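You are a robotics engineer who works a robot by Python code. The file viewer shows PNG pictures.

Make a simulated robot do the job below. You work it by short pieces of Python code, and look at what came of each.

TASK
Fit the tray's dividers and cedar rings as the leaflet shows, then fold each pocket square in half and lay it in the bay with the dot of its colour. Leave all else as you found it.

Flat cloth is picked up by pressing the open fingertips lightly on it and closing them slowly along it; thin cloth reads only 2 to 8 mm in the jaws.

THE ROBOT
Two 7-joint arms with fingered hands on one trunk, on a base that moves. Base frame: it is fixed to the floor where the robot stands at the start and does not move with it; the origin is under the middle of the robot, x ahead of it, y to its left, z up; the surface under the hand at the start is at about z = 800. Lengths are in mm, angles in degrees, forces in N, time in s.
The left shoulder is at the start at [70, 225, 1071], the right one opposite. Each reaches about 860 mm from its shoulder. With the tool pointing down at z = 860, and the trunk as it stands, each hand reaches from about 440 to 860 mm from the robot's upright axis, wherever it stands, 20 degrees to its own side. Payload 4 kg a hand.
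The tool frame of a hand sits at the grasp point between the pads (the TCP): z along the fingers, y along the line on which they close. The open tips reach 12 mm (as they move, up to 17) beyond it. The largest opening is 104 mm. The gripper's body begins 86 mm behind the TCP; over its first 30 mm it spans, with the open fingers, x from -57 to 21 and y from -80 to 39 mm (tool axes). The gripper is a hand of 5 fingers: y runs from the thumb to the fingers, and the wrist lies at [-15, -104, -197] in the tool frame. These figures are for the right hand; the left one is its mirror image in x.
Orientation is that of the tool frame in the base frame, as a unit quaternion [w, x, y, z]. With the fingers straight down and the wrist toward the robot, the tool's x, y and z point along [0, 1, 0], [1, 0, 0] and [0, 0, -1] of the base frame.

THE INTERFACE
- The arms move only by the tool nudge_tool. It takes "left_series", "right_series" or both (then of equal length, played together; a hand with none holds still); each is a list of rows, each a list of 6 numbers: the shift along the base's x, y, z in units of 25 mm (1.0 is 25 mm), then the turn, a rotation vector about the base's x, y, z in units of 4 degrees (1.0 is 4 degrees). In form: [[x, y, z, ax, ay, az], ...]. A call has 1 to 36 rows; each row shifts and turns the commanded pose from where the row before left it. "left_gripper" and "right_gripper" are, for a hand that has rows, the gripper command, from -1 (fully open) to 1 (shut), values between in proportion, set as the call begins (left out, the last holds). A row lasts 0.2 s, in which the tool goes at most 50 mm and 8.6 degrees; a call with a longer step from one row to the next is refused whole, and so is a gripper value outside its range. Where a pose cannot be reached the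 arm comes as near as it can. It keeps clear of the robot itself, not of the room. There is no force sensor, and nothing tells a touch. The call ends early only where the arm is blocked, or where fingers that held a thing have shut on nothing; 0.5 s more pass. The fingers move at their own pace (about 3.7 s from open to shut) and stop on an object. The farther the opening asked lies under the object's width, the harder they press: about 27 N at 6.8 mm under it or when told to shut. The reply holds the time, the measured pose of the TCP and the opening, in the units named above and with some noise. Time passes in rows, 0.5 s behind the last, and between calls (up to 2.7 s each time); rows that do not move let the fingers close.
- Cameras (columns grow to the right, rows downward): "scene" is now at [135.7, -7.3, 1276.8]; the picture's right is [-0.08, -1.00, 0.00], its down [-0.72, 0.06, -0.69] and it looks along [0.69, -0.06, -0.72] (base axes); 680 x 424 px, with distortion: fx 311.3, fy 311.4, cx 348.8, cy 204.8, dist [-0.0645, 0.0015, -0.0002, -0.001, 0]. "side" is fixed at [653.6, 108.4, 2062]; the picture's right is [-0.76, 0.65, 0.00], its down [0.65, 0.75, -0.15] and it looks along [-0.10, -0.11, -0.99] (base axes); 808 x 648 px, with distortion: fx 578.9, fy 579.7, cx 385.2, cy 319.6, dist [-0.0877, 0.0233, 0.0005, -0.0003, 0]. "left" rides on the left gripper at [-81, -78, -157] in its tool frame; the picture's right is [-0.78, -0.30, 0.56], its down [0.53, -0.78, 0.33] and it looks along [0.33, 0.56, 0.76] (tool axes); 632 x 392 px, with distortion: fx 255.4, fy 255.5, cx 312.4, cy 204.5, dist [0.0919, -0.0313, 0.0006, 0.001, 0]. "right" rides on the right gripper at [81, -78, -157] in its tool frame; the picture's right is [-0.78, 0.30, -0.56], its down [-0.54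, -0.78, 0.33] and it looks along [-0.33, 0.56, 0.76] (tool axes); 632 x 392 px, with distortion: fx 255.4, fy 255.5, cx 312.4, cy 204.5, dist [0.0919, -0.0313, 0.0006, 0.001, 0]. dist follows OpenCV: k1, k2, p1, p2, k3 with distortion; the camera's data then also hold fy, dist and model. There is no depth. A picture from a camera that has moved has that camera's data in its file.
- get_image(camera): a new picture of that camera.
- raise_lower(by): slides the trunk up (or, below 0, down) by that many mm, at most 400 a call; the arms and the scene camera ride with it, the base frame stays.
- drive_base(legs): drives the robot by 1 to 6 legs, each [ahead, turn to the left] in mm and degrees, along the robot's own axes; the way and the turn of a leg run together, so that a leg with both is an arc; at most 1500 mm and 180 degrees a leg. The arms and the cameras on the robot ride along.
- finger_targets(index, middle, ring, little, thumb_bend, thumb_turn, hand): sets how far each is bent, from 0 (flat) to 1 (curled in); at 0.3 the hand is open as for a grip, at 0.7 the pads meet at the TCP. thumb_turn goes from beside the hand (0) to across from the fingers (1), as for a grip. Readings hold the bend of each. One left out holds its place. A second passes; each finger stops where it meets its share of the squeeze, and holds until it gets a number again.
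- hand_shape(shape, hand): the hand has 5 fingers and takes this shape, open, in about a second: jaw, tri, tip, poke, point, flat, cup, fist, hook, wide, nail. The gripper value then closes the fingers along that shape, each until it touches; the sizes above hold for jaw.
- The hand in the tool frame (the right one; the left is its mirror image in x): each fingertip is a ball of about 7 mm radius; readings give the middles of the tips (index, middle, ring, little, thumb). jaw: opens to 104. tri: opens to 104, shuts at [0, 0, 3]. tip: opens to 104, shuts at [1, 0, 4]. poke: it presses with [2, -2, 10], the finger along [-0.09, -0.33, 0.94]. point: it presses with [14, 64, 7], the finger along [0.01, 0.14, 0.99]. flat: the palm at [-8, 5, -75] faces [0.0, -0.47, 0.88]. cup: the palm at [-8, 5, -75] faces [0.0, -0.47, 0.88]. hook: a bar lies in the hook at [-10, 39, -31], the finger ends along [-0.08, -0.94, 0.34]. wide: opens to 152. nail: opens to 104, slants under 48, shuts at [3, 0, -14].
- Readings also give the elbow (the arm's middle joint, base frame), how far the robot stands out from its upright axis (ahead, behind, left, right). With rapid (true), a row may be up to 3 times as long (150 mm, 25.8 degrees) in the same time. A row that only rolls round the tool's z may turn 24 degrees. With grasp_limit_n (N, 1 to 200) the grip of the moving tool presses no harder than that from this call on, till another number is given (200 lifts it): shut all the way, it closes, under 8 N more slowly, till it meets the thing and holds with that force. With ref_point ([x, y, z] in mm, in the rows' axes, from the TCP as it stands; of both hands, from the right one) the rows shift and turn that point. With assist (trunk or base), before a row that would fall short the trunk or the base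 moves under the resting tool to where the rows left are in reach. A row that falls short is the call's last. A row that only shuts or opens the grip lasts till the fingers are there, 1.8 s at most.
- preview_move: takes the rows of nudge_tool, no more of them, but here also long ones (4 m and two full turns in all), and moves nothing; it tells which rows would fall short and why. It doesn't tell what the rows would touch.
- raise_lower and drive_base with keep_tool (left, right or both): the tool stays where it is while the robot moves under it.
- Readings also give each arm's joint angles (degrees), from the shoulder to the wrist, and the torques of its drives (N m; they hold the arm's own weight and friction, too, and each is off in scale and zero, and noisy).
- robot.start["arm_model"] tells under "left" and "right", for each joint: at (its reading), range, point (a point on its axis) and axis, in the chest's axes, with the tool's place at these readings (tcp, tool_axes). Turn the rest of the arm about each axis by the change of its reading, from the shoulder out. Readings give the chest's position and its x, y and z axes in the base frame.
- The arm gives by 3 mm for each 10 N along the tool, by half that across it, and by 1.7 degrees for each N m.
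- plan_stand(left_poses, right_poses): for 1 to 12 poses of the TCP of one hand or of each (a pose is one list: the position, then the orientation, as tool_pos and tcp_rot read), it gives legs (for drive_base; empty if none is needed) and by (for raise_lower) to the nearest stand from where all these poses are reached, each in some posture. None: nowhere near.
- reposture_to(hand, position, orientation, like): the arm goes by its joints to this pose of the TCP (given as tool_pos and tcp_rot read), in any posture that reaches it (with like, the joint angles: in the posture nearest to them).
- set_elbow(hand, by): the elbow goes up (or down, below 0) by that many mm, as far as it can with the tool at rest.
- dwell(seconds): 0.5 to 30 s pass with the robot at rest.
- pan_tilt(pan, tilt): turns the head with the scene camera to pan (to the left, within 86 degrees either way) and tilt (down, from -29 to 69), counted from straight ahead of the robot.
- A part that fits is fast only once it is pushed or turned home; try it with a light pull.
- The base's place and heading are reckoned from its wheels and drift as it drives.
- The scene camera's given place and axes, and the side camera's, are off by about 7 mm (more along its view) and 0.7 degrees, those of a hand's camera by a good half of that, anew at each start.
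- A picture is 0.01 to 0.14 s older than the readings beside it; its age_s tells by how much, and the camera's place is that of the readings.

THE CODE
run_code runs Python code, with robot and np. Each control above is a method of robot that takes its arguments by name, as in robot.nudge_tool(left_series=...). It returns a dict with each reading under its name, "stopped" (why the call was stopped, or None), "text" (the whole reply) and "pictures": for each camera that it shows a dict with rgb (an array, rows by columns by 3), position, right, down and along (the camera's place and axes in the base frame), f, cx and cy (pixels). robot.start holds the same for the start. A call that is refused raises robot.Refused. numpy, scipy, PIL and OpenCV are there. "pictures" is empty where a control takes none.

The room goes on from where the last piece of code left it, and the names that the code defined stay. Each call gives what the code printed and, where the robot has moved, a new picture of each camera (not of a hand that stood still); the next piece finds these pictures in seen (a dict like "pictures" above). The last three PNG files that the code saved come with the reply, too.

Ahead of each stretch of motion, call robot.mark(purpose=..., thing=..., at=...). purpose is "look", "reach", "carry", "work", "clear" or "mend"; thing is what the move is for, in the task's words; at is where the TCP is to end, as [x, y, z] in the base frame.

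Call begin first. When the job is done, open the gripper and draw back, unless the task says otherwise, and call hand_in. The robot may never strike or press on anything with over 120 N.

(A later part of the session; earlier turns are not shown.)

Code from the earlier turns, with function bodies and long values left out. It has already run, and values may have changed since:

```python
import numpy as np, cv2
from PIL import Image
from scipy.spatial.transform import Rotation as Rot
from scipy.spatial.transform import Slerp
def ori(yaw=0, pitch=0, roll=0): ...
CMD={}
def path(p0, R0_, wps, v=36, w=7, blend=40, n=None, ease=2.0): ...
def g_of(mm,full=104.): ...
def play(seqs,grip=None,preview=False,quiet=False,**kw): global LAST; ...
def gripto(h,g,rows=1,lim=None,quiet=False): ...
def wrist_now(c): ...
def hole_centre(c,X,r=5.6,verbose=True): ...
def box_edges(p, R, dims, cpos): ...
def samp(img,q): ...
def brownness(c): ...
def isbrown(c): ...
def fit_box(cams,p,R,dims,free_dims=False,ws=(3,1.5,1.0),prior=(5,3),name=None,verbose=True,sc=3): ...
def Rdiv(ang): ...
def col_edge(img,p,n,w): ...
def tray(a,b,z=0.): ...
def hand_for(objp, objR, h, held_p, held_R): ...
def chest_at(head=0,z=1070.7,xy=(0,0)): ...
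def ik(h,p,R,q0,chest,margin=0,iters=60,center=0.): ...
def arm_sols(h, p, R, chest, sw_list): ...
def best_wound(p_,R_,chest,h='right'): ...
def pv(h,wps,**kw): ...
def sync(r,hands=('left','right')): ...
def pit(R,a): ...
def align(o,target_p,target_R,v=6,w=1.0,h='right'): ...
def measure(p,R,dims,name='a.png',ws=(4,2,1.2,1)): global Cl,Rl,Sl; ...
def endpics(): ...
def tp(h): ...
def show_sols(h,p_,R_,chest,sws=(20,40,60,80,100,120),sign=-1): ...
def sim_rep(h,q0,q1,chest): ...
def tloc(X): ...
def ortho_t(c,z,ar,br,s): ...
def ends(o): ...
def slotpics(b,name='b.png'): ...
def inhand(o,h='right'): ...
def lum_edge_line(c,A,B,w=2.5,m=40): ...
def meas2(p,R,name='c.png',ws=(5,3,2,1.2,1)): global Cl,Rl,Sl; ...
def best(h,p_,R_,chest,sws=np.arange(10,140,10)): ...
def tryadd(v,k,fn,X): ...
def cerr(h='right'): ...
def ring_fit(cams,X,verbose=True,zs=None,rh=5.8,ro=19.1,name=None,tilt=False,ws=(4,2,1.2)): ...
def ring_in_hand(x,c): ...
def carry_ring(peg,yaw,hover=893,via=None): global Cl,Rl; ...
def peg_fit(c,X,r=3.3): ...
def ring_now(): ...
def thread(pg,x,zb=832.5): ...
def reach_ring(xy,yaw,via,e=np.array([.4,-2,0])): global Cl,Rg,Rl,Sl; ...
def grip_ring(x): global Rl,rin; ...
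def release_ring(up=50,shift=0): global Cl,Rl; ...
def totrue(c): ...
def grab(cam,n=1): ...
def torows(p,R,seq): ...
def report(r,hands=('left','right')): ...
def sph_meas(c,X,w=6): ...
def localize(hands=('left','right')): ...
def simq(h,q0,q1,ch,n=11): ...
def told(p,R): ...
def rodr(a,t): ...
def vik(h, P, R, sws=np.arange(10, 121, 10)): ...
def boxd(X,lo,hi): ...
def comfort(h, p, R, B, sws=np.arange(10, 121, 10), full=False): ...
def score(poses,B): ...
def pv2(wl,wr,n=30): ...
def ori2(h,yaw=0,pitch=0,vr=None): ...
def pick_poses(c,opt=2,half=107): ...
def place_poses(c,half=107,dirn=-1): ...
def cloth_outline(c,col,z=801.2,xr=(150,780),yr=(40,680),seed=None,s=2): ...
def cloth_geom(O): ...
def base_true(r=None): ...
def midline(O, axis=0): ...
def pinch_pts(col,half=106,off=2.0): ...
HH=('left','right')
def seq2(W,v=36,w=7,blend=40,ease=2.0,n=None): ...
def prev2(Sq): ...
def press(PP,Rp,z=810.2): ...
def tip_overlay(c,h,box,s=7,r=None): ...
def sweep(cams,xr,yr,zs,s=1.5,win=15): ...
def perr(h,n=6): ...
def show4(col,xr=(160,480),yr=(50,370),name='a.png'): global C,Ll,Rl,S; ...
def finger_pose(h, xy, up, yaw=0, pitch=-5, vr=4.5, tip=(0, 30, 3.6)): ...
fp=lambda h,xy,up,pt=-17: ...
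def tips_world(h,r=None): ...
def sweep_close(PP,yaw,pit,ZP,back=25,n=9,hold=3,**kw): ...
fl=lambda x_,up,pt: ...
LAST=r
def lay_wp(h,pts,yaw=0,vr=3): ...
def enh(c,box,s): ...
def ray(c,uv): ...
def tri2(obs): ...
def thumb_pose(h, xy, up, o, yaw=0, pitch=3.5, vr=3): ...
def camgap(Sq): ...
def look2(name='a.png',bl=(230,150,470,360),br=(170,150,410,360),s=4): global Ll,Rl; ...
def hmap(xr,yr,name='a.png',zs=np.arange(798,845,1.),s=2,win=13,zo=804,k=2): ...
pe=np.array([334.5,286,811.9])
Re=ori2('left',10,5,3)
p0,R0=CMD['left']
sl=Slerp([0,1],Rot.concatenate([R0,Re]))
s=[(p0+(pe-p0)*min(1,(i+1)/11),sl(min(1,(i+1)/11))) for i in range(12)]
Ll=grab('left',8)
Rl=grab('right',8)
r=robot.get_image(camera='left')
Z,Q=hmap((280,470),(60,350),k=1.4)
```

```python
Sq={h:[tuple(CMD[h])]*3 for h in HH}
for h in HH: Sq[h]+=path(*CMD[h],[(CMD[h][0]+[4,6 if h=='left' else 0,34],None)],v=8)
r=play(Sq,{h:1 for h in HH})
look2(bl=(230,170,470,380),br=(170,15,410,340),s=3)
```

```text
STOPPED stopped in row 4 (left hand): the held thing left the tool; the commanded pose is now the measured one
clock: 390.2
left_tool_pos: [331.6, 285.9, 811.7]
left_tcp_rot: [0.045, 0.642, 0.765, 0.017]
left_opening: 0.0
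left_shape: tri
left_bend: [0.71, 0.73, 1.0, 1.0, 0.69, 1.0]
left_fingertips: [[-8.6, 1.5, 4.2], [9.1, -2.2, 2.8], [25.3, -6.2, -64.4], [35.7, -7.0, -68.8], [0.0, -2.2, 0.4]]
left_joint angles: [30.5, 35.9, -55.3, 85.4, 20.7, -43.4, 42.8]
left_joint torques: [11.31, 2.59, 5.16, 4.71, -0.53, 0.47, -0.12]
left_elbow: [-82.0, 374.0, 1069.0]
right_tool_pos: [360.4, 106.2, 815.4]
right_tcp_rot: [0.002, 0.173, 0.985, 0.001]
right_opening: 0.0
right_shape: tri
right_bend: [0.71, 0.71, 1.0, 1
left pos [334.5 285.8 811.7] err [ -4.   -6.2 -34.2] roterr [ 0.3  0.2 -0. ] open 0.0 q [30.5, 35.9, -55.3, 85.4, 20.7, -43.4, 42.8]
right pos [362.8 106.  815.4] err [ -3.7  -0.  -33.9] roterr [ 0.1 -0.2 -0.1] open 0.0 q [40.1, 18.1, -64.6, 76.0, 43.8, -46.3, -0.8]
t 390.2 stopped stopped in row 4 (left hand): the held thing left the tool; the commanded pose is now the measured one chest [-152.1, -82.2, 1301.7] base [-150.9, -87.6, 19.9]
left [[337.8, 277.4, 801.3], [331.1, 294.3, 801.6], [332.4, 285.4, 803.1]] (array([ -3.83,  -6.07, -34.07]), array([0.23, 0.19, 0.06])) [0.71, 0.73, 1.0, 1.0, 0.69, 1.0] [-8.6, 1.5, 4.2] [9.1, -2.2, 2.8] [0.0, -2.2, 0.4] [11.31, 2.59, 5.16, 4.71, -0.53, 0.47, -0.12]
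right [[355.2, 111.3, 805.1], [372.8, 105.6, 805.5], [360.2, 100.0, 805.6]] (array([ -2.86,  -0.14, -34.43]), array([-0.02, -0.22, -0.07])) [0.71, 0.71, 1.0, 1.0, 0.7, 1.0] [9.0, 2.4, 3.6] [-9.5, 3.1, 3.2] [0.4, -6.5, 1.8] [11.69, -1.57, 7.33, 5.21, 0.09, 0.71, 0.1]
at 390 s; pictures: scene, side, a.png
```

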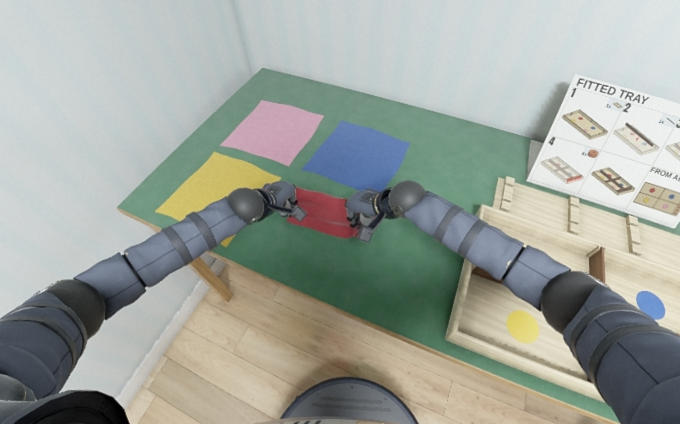

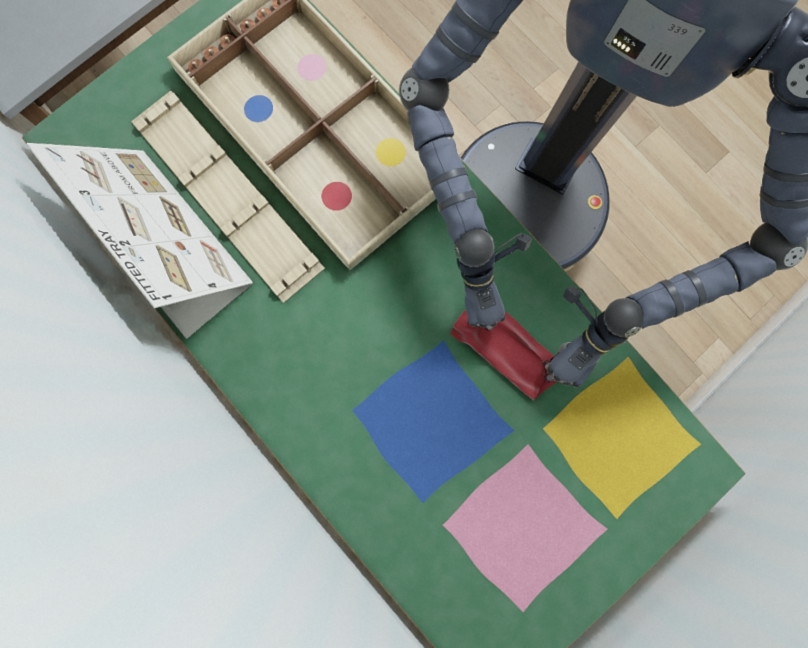

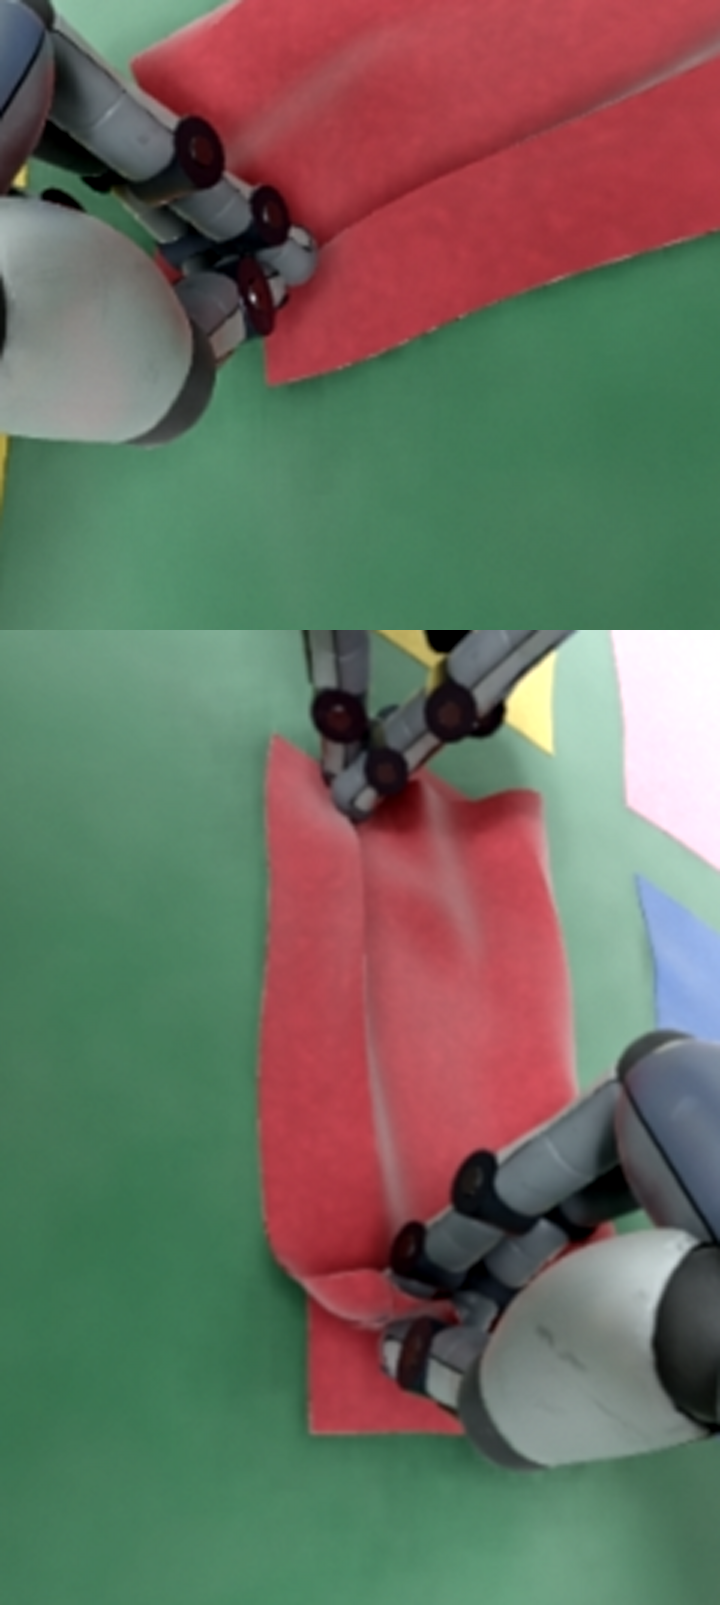

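```python
sync(None)
Sq={h:path(*CMD[h],[(CMD[h][0]+[0,0,30],None)],v=9) for h in HH}
r=play(Sq)
look2(bl=(230,170,470,380),br=(170,15,410,340),s=3)
```

```text
left pos [335.  286.4 841.7] err [ 0.3  0.4 -0.1] roterr [ 0.   0.1 -0. ] open 0.0 q [31.7, 37.9, -54.3, 90.2, 22.7, -47.7, 42.5]
right pos [363.5 105.9 845.5] err [-0.2  0.   0.6] roterr [-0. -0. -0.] open 0.0 q [41.5, 19.5, -63.6, 80.9, 43.9, -50.5, 1.3]
t 392.1 stopped None chest [-151.7, -81.9, 1301.7] base [-150.9, -87.6, 19.9]
left [[341.1, 276.6, 831.5], [334.5, 295.9, 831.5], [332.1, 286.0, 833.6]] (array([0.42, 0.25, 0.14]), array([ 0.01, -0.02,  0.01])) [0.7, 0.72, 1.0, 1.0, 0.73, 1.0] [-10.5, 4.0, 4.3] [9.6, 0.8, 3.1] [0.1, -2.9, -0.1] [12.59, 2.62, 5.25, 4.76, -0.49, 0.67, -0.14]
right [[355.9, 111.2, 835.2], [373.5, 105.5, 835.6], [360.9, 99.9, 835.7]] (array([ 0.49, -0.33,  0.19]), array([ 0.  ,  0.01, -0.01])) [0.71, 0.71, 1.0, 1.0, 0.7, 1.0] [9.0, 2.4, 3.6] [-9.5, 3.1, 3.2] [0.4, -6.5, 1.8] [11.81, -1.1, 7.02, 5.26, 0.04, 0.73, 0.03]
at 392 s; pictures: scene, right, left, side, a.png
```

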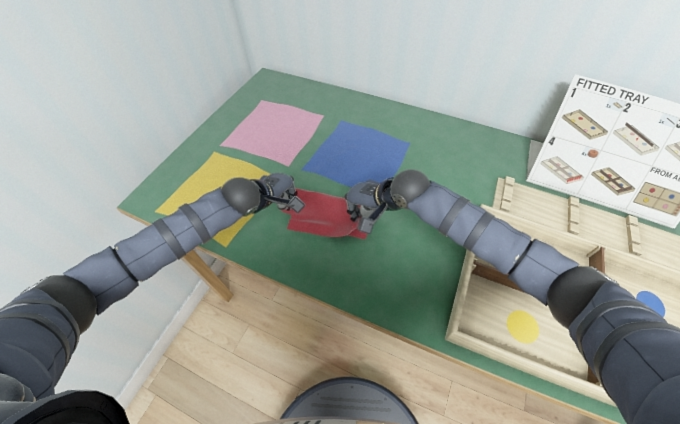

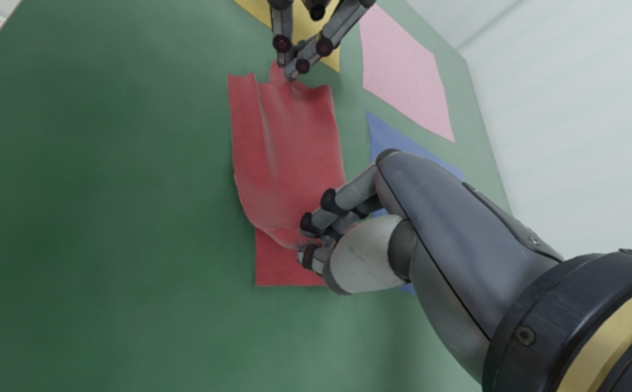

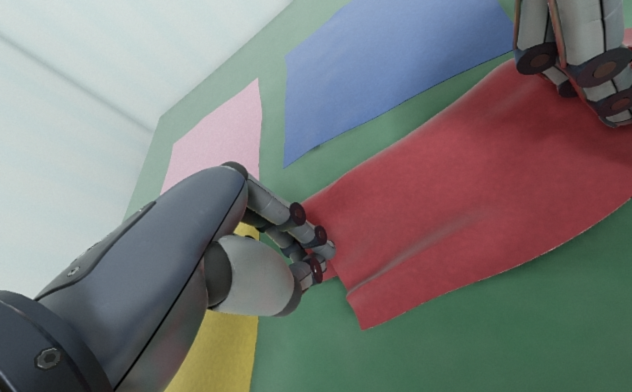

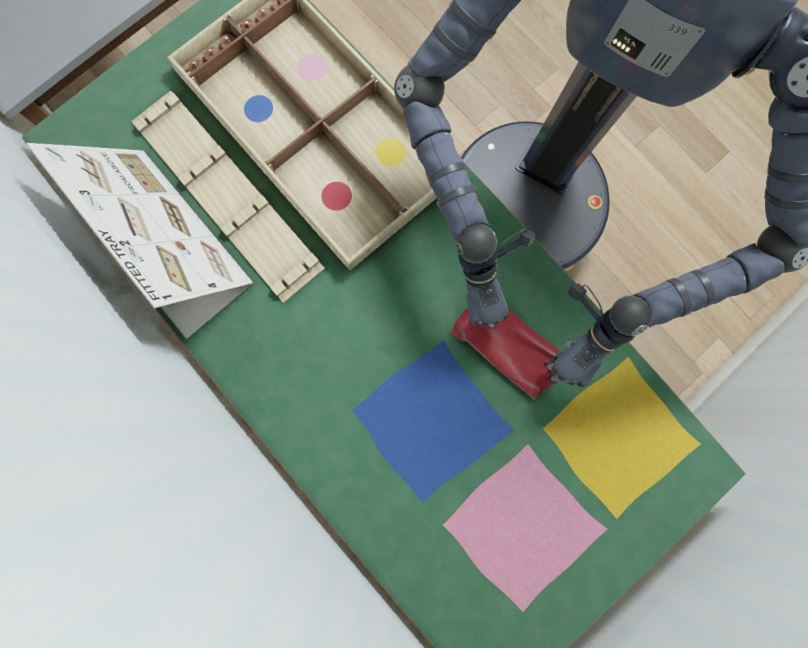

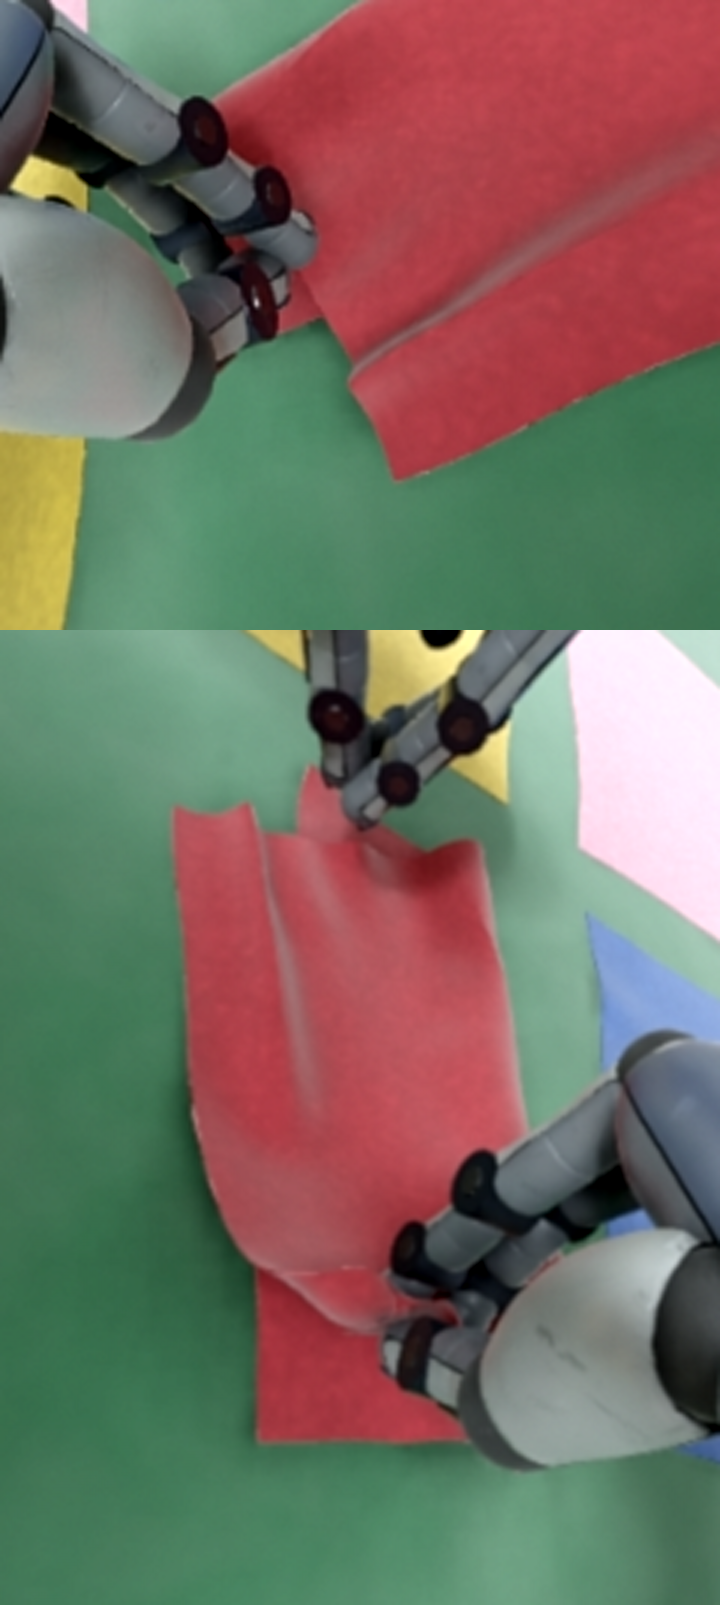

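```python
print('crest',tri2([(Ll,(346.3,295.6)),(Rl,(253,72.3))]))
print('corner',tri2([(Ll,(362,329.6)),(Rl,(228,73.3))]))
S=grab('side',6)
Z,Q=hmap((270,400),(170,340),s=3,win=11,k=1.5,zo=802)
for y_ in (275,265,250,230,200): print(y_,Z[::-1][::9,int((340-y_)*3)].astype(int)-800)
Image.fromarray(np.vstack([enh(Ll,(300,240,420,345),8),enh(Rl,(205,45,325,135),8)])).save('b.png')
```

```text
crest (array([312.2, 279.2, 815.4]), [0.4, 0.4])
corner (array([291.9, 278.8, 800. ]), [0.2, 0.2])
275 [ 6  6 25 24  0 42 -2 -2 -1  0  0  1  2  9  9 40 10 11 11 11  4  4 41  4  3 29  3  2  2  2 24  1  1  1  1  1  1  1  2  2  2  4  6 29]
265 [39 38 30 29 -1  0 -2 -2 -1  0  0  0  1  4  7 -1  9  9  7  5  3  4  5  5  4  3  2 40 39  0  0  0 44  0  1  2  1 13  2  2 15 17  5 29]
250 [14 -1 -2 12 40 43 25 24 29 22 21  0  1  1  3  6  8  8  7  8  7  4  3  2  2  2  2  2  2  0 -1  0  0  0  1  0  0  0  0  0 34  5 30 31]
230 [44 43 42 27 37 12 30  5  0 -2 -2 27  0 43  1  1  5  6  6 35  2  9 10 10  1  1  1  1  1  1  0  0  0  1  1  1  1 18  3  2  2  7 38 38]
200 [30 -2 -2 -1 -1 -1 -1 -1 10  3 -2 -2 -2  0  0  0  1  1  4  7  7  8  7  6  4  3  2 13 13  1  1  1  1  1  4  4  5  6  8  1 44 13 42 41]
at 392 s; pictures: a.png, b.png
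```

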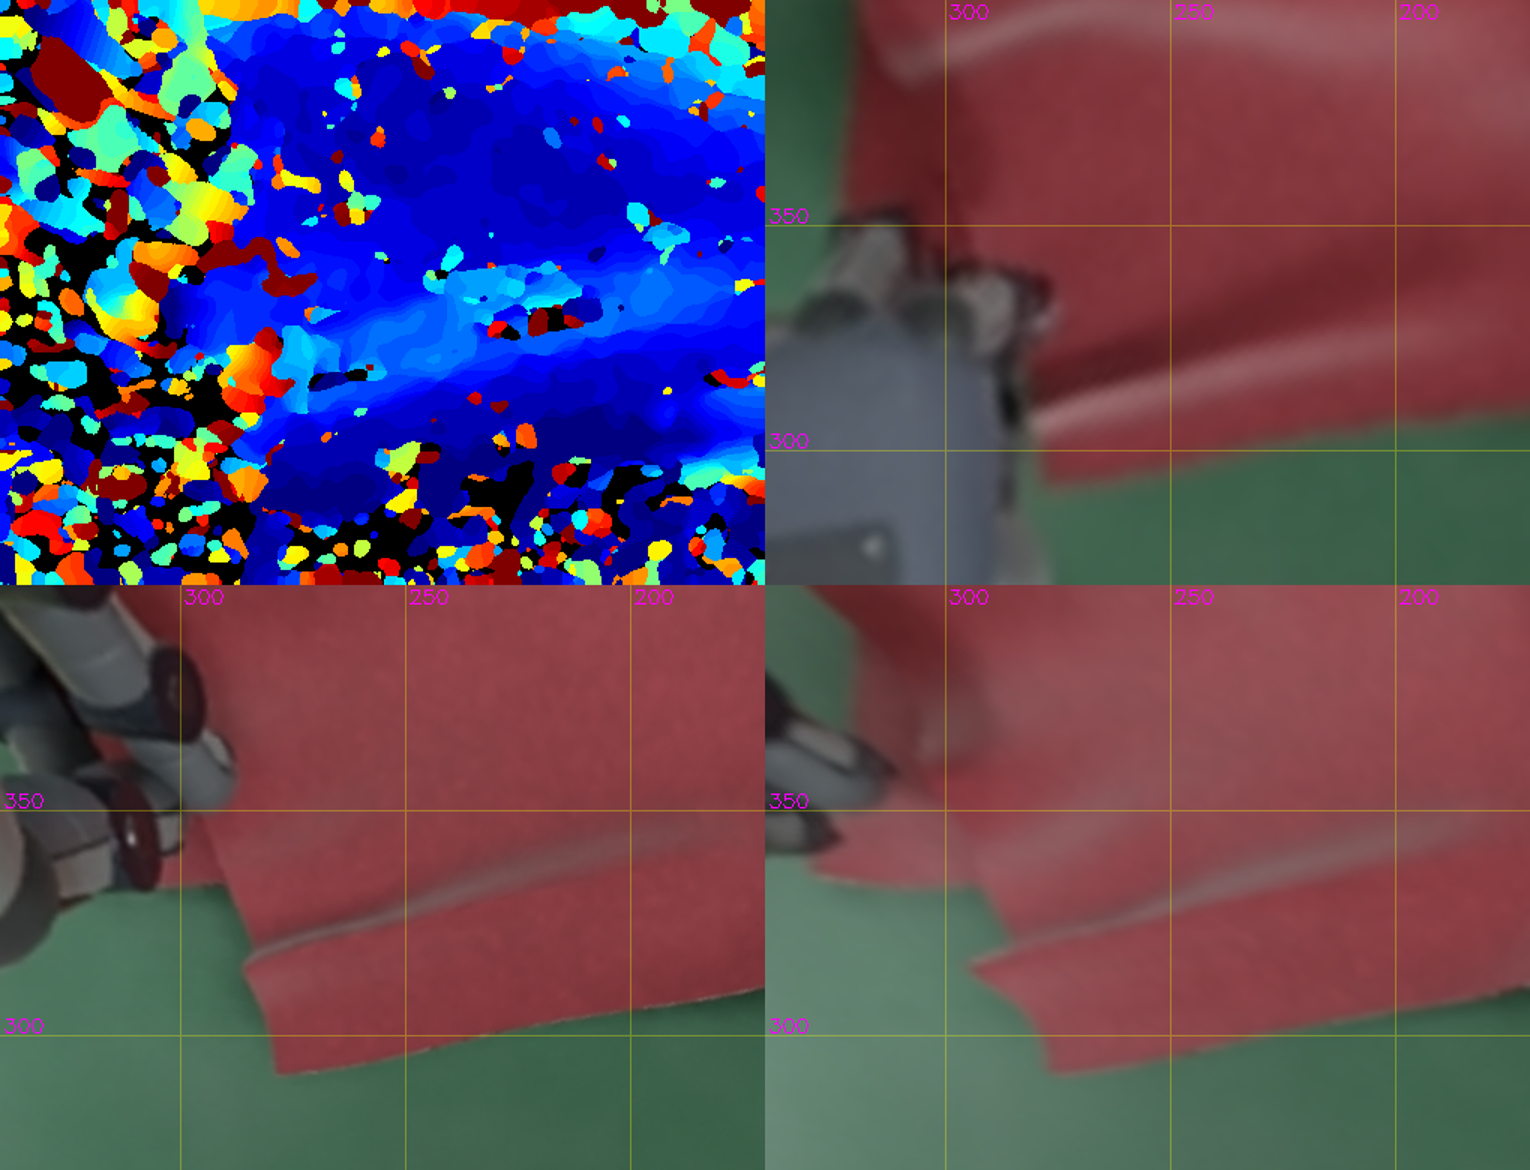

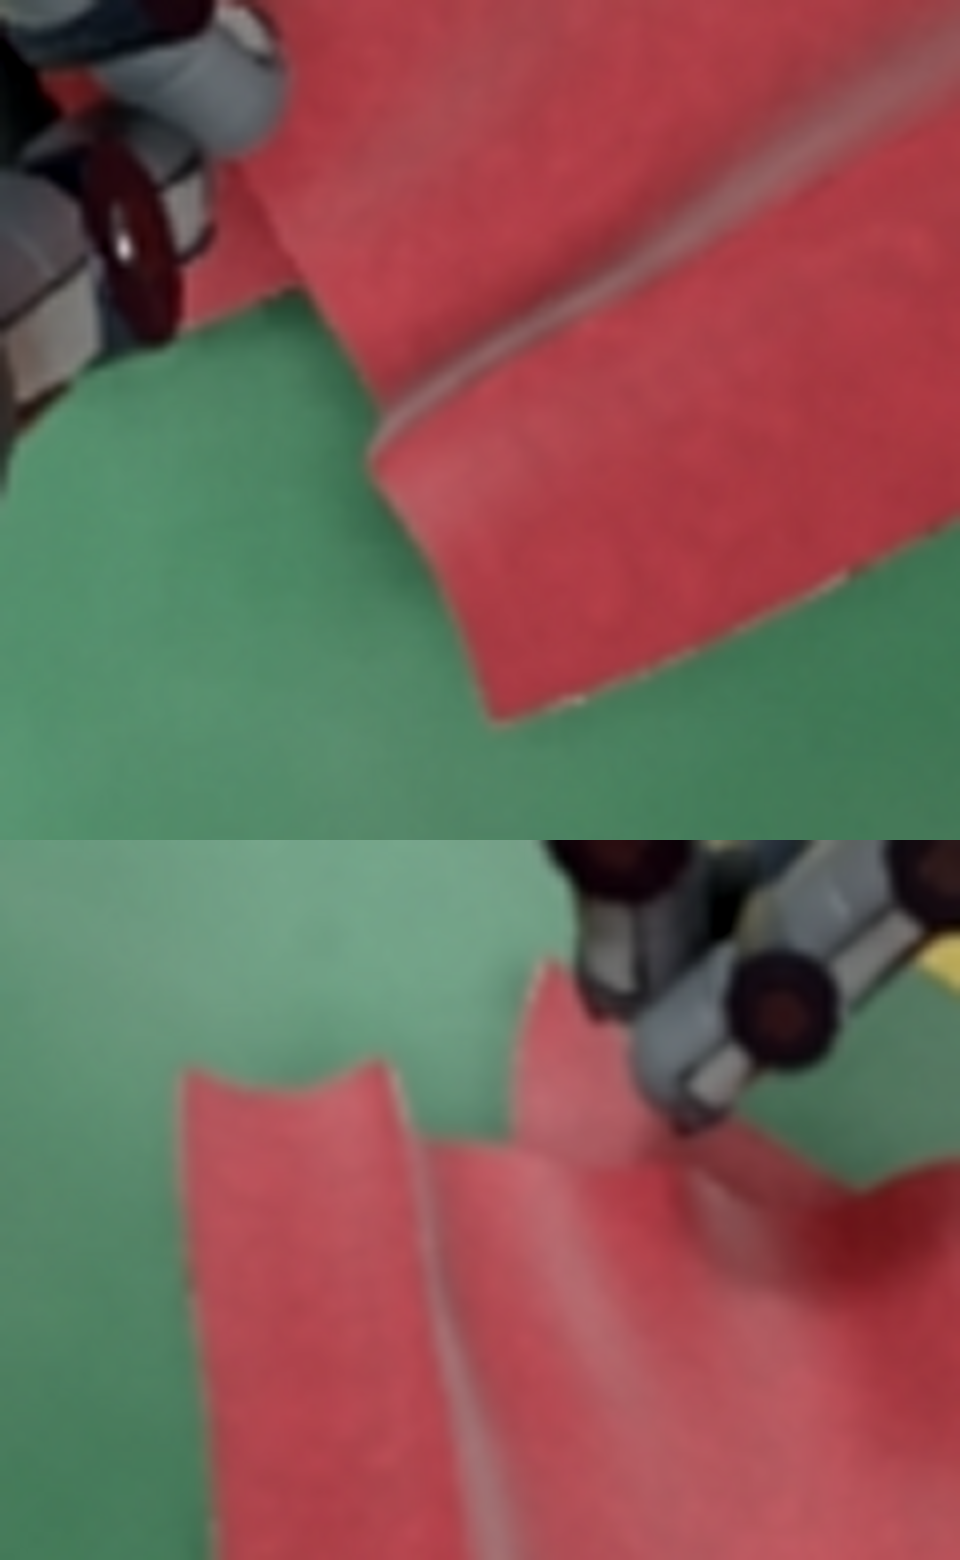

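```python
YW=12;PT=10
pa,R1=thumb_pose('left',(299.5,260),5,30,YW,PT)
pb,_=thumb_pose('left',(299.5,260),-2,30,YW,PT)
dd=np.array([np.cos(np.radians(YW)),np.sin(np.radians(YW)),0]); pc=pb+dd*24
s=path(*CMD['left'],[(pa+[0,0,16],R1),(pb,R1)],v=7,blend=8,n=11)
s+=path(pb,R1,[(pc,R1)],v=6)
r=play({'left':s},{'left':g_of(30)})
Ll=grab('left',8); Rl=grab('right',8); print(perr('left'),tips_world('left'),r['left_bend'],r['left_fingertips'])
Image.fromarray(np.vstack([enh(Ll,(260,200,420,330),6),enh(Rl,(205,35,325,135),8)])).save('a.png')
```

```text
left pos [344.3 269.4 815.1] err [-0.9 -0.5  0.9] roterr [ 0.1  0.4 -0.3] open 28.1 q [26.9, 33.1, -52.5, 86.7, 10.5, -42.6, 48.3]
t 396.2 stopped None chest [-152.6, -82.4, 1301.6] base [-150.9, -87.5, 19.9]
(array([-0.8 , -0.63,  0.97]), array([ 0.14,  0.32, -0.31])) [[367.6, 266.0, 808.1], [364.4, 281.9, 807.0], [326.6, 264.8, 800.7]] [0.58, 0.58, 0.95, 0.96, 0.6, 1.0] [[-7.9, 21.8, 4.4], [8.4, 21.7, 4.7], [25.1, -6.8, -55.3], [36.6, -7.7, -62.1], [-0.8, -19.1, 3.3]]
at 396 s; pictures: scene, left, side, a.png
```

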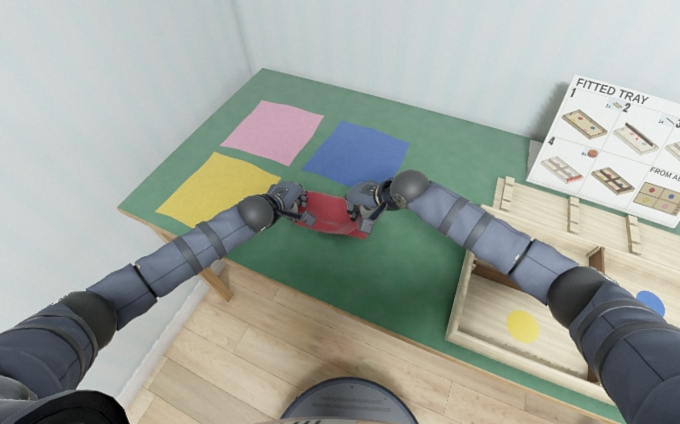

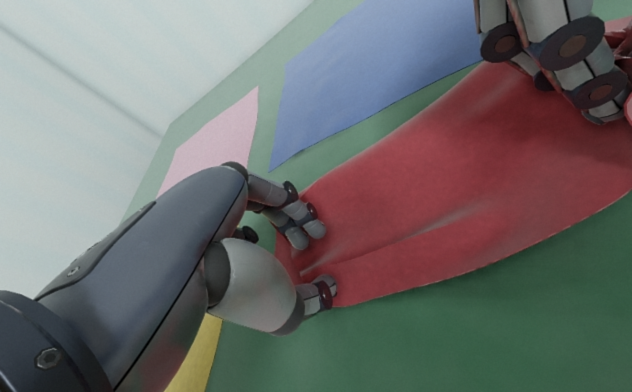

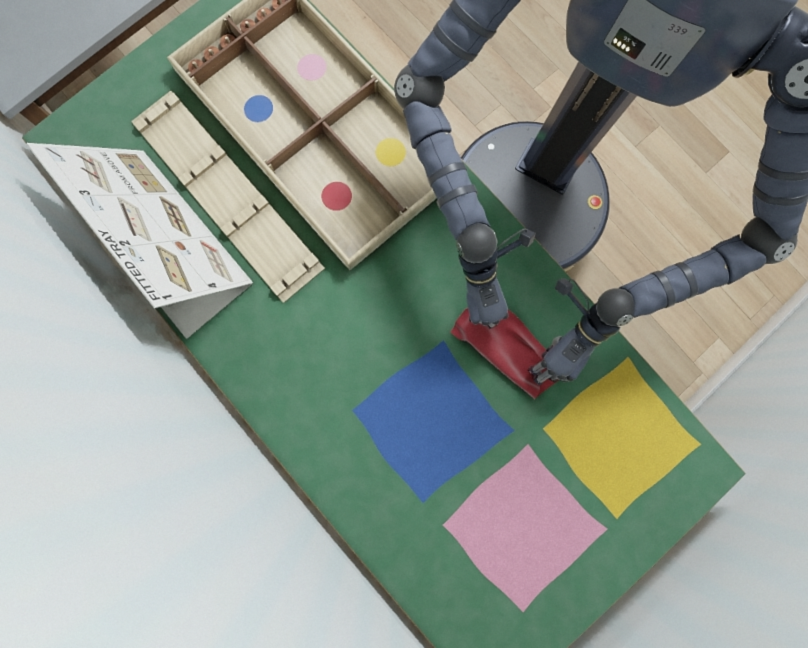

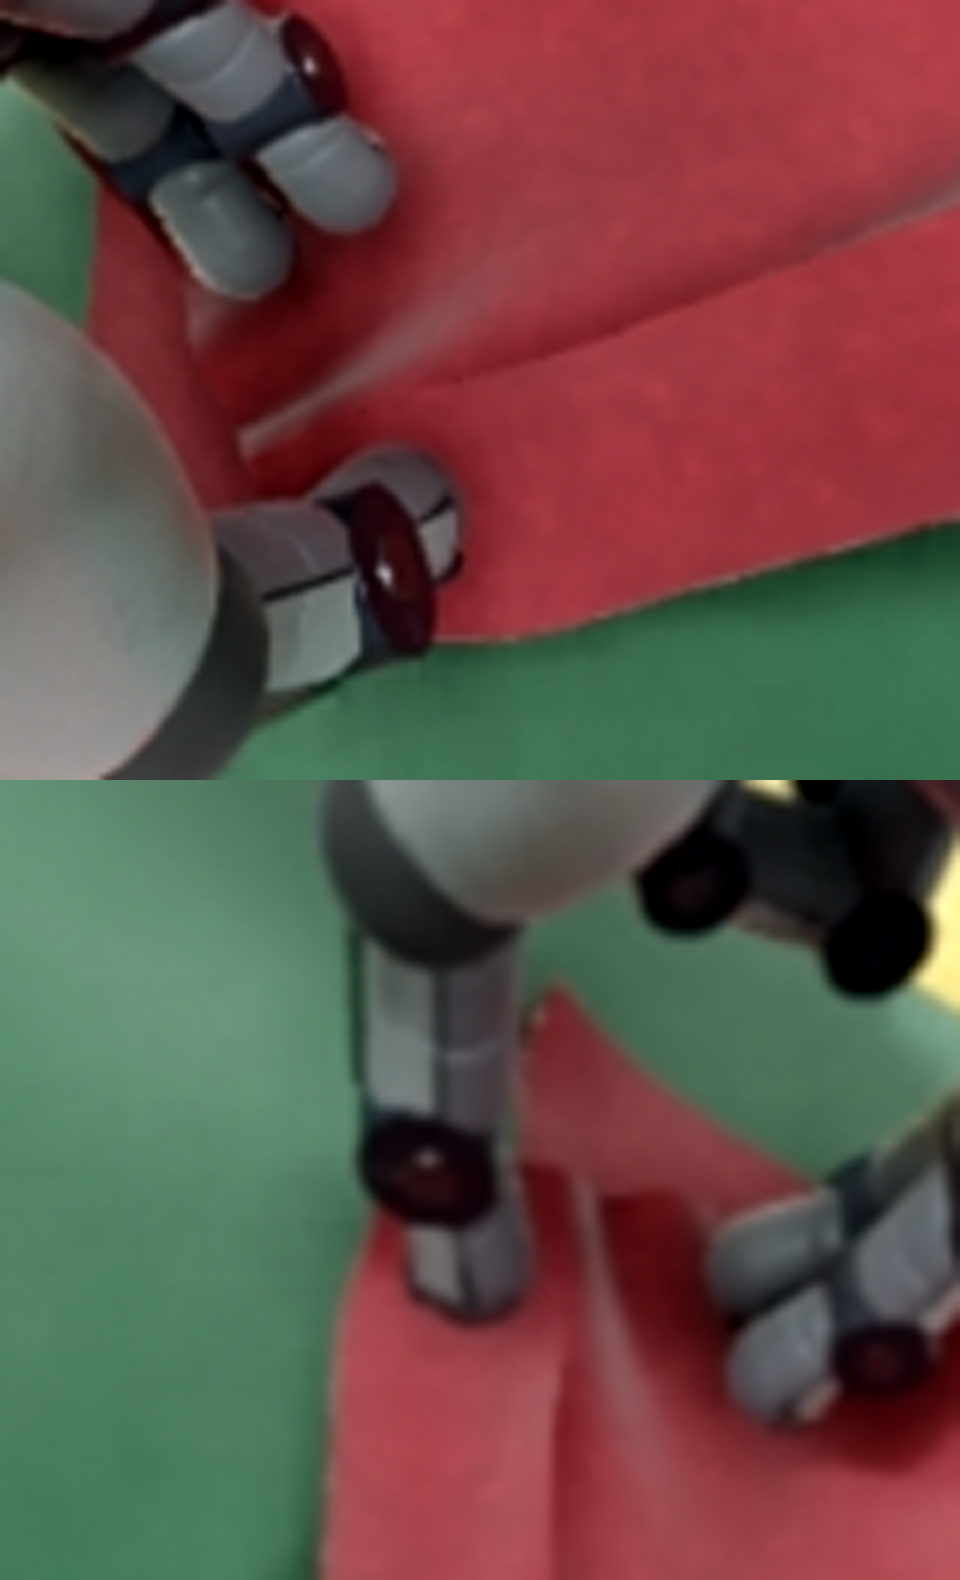

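```python
print('ridge2 end',tri2([(Ll,(260+243/6-.5,200+440/6-.5)),(Rl,(205+580/8-.5,35+(1180-780)/8-.5))]))
S=grab('side',6)
Z,Q=hmap((290,400),(190,330),s=4,win=13,k=1.3,zo=806)
for y_ in (275,265,255,245,230): print(y_,Z[::-1][::12,int((330-y_)*4)].astype(int)-800)
```

```text
ridge2 end (array([339.3, 285.5, 811.5]), [0.4, 0.4])
275 [42 42  1 22 19 19 19  4  4 22 23 27 28 17 27 18 17 12 11  4  6  4  0 32 17 24 25 25 23 27 44 34 34 43 33 -1 -2]
265 [32 38 35 32 30 30 15 32 31 20  3  4 23 22 19 25 20 16 11  8  3  0 15 13 13 13 37 37 24 17 16 36 34 -2  8  6 30]
255 [41 44 44 44 43 26 41  4  3  0  1 19  2 34 31 26 22 20  6 11  7  2  1  0  1  1  1  1  2  1  0  0  1 15  5  5 34]
245 [12 10 19  3 18 14 12 11  9  1  1  1 42 38 34 30 12 10  6  2 41  1  2  1  1 -1  1  1  0  0  0  1 15 40  4  3 31]
230 [27 38 23 31 27 25 23  3  2  2  1  3  3  4 19 16 15 13  8  1 -2  0 -1 16 -1 -1  0 29 29  0  0  3  5 28  7  9 36]
at 396 s; pictures: a.png
```

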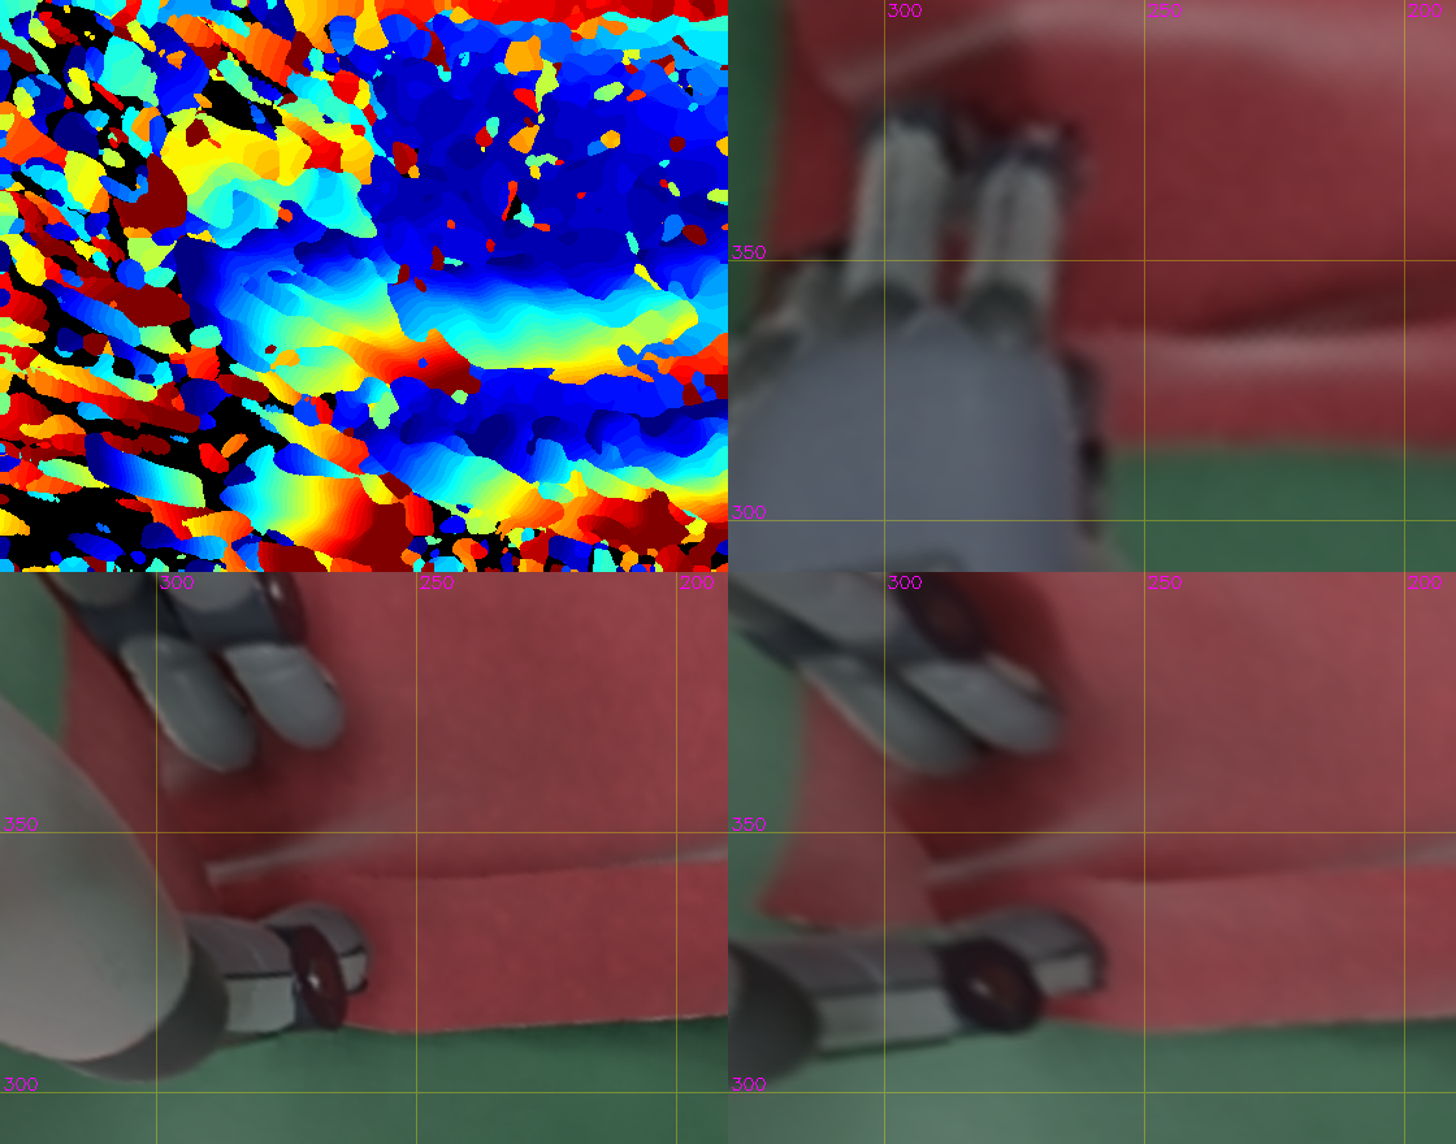

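```python
W={'left':[(CMD['left'][0]+[-54,2,0],ori2('left',8,10,3))],'right':[(CMD['right'][0]+[-45,-3,0],None)]}
Sq=seq2(W,v=9); print(camgap(Sq))
r=play(Sq)
Ll=grab('left',8); Rl=grab('right',8); S=grab('side',6); print(perr('left'),tips_world('left'),r['left_bend'],r['left_fingertips'])
Z,Q=hmap((230,460),(60,350),k=1.3)
```

```text
[89, 91, 92, 94, 96, 97, 99, 100, 101]
left pos [292.3 272.1 816.2] err [1.1 0.2 2. ] roterr [ 0.3 -0.2  0.3] open 29.4 q [21.2, 41.2, -52.7, 96.3, 9.4, -40.2, 50.1]
right pos [317.9 102.7 845.3] err [-0.8 -0.1  0.4] roterr [ 0.1  0.1 -0. ] open 0.0 q [37.2, 21.0, -64.2, 89.8, 36.8, -53.5, 8.3]
t 398.5 stopped None chest [-151.8, -82.3, 1301.7] base [-150.9, -87.5, 19.9]
(array([ 0.31, -0.34,  0.67]), array([-0.06,  0.11, -0.04])) [[315.4, 267.2, 809.4], [313.1, 283.4, 808.3], [270.5, 269.5, 801.4]] [0.58, 0.58, 0.95, 0.96, 0.58, 1.0] [[-7.9, 21.8, 4.4], [8.4, 21.7, 4.7], [25.1, -6.8, -55.3], [36.6, -7.7, -62.1], [0.7, -22.8, 2.8]]
at 409 s; pictures: scene, right, left, side, a.png
```

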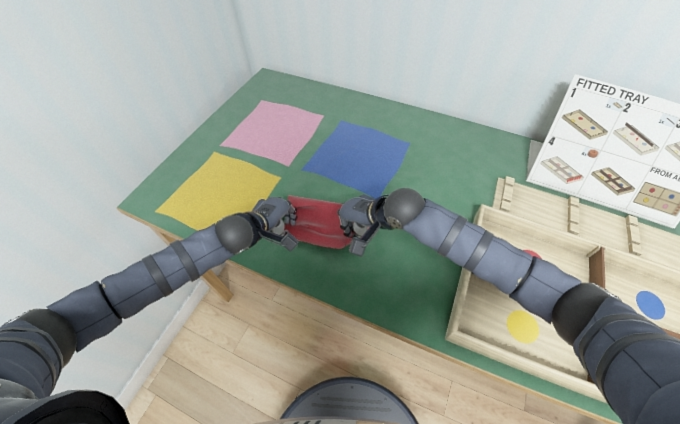

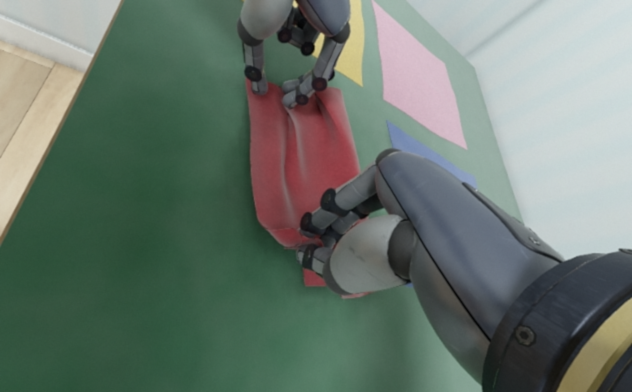

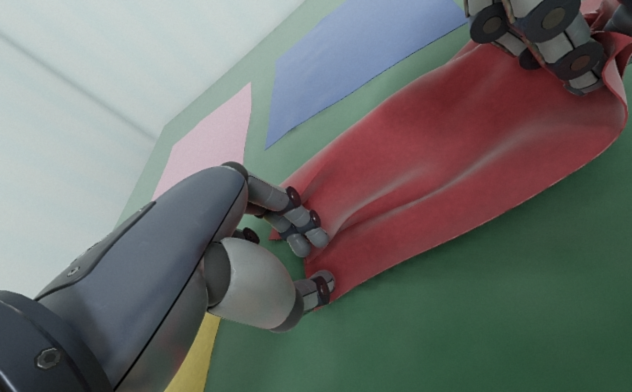

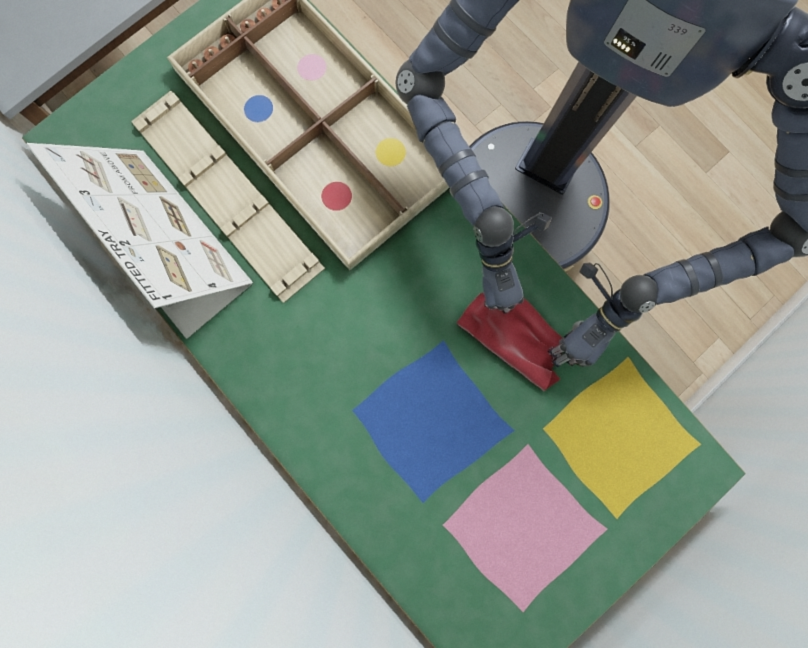

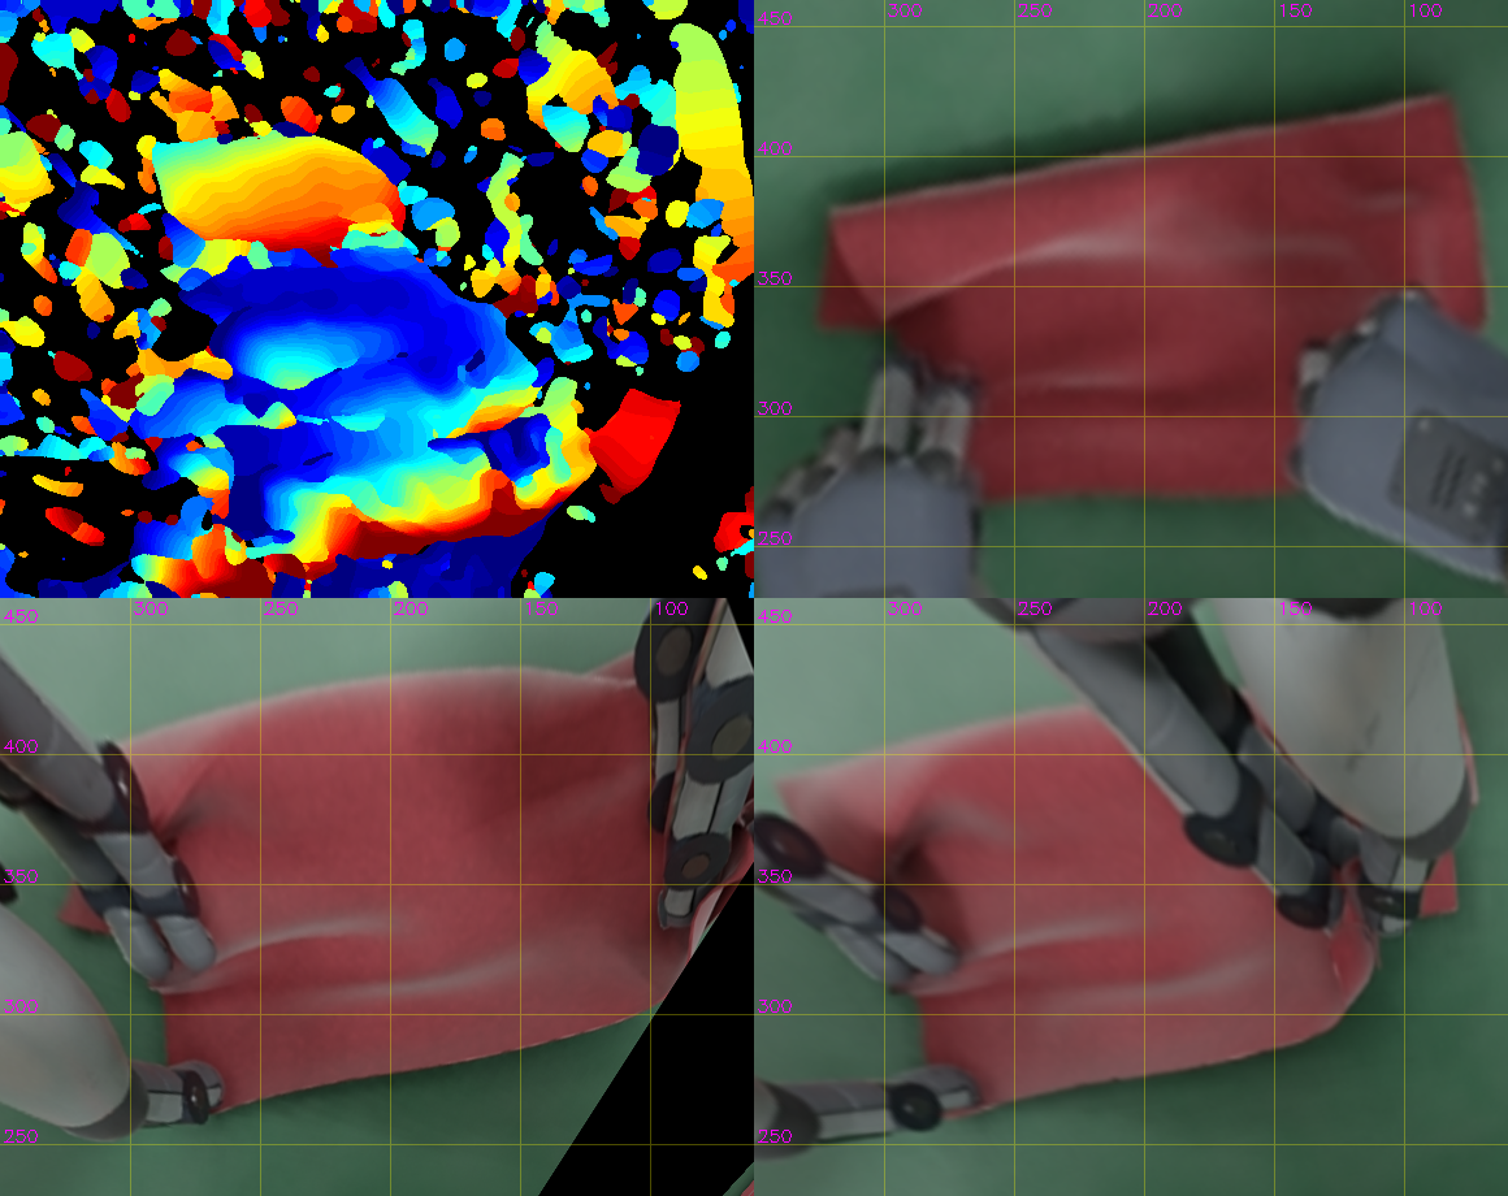

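```python
pb,R1=thumb_pose('left',(270,269.5),-2.2,29.4,6,3.2)
dd=np.array([np.cos(np.radians(3)),np.sin(np.radians(3)),0]); pc=pb+dd*22
s=path(*CMD['left'],[(pb,R1)],v=4,w=3)
s+=path(pb,R1,[(pc,R1)],v=6)
r=play({'left':s})
Ll=grab('left',8); Rl=grab('right',8); print(perr('left'),tips_world('left'),r['left_bend'],r['left_fingertips'])
Image.fromarray(np.vstack([enh(Ll,(260,200,420,330),6),enh(Rl,(235,45,355,135),8)])).save('a.png')
```

```text
left pos [313.6 272.7 813.7] err [-1.4 -0.5  2.5] roterr [-0.2  0.5 -0. ] open 20.2 q [30.8, 38.8, -57.8, 89.2, 25.0, -43.9, 40.2]
t 411.7 stopped None chest [-153.1, -82.6, 1301.6] base [-151.0, -87.6, 19.9]
(array([-1.43, -0.7 ,  2.82]), array([-0.17,  0.41,  0.09])) [[329.3, 266.0, 804.0], [326.7, 282.3, 804.0], [289.8, 271.1, 799.9]] [0.65, 0.64, 0.96, 0.97, 0.59, 1.0] [[-8.1, 14.8, 4.1], [8.3, 13.9, 3.2], [25.3, -6.1, -57.3], [37.2, -7.9, -61.5], [1.1, -24.1, 4.6]]
at 412 s; pictures: scene, left, side, a.png
```

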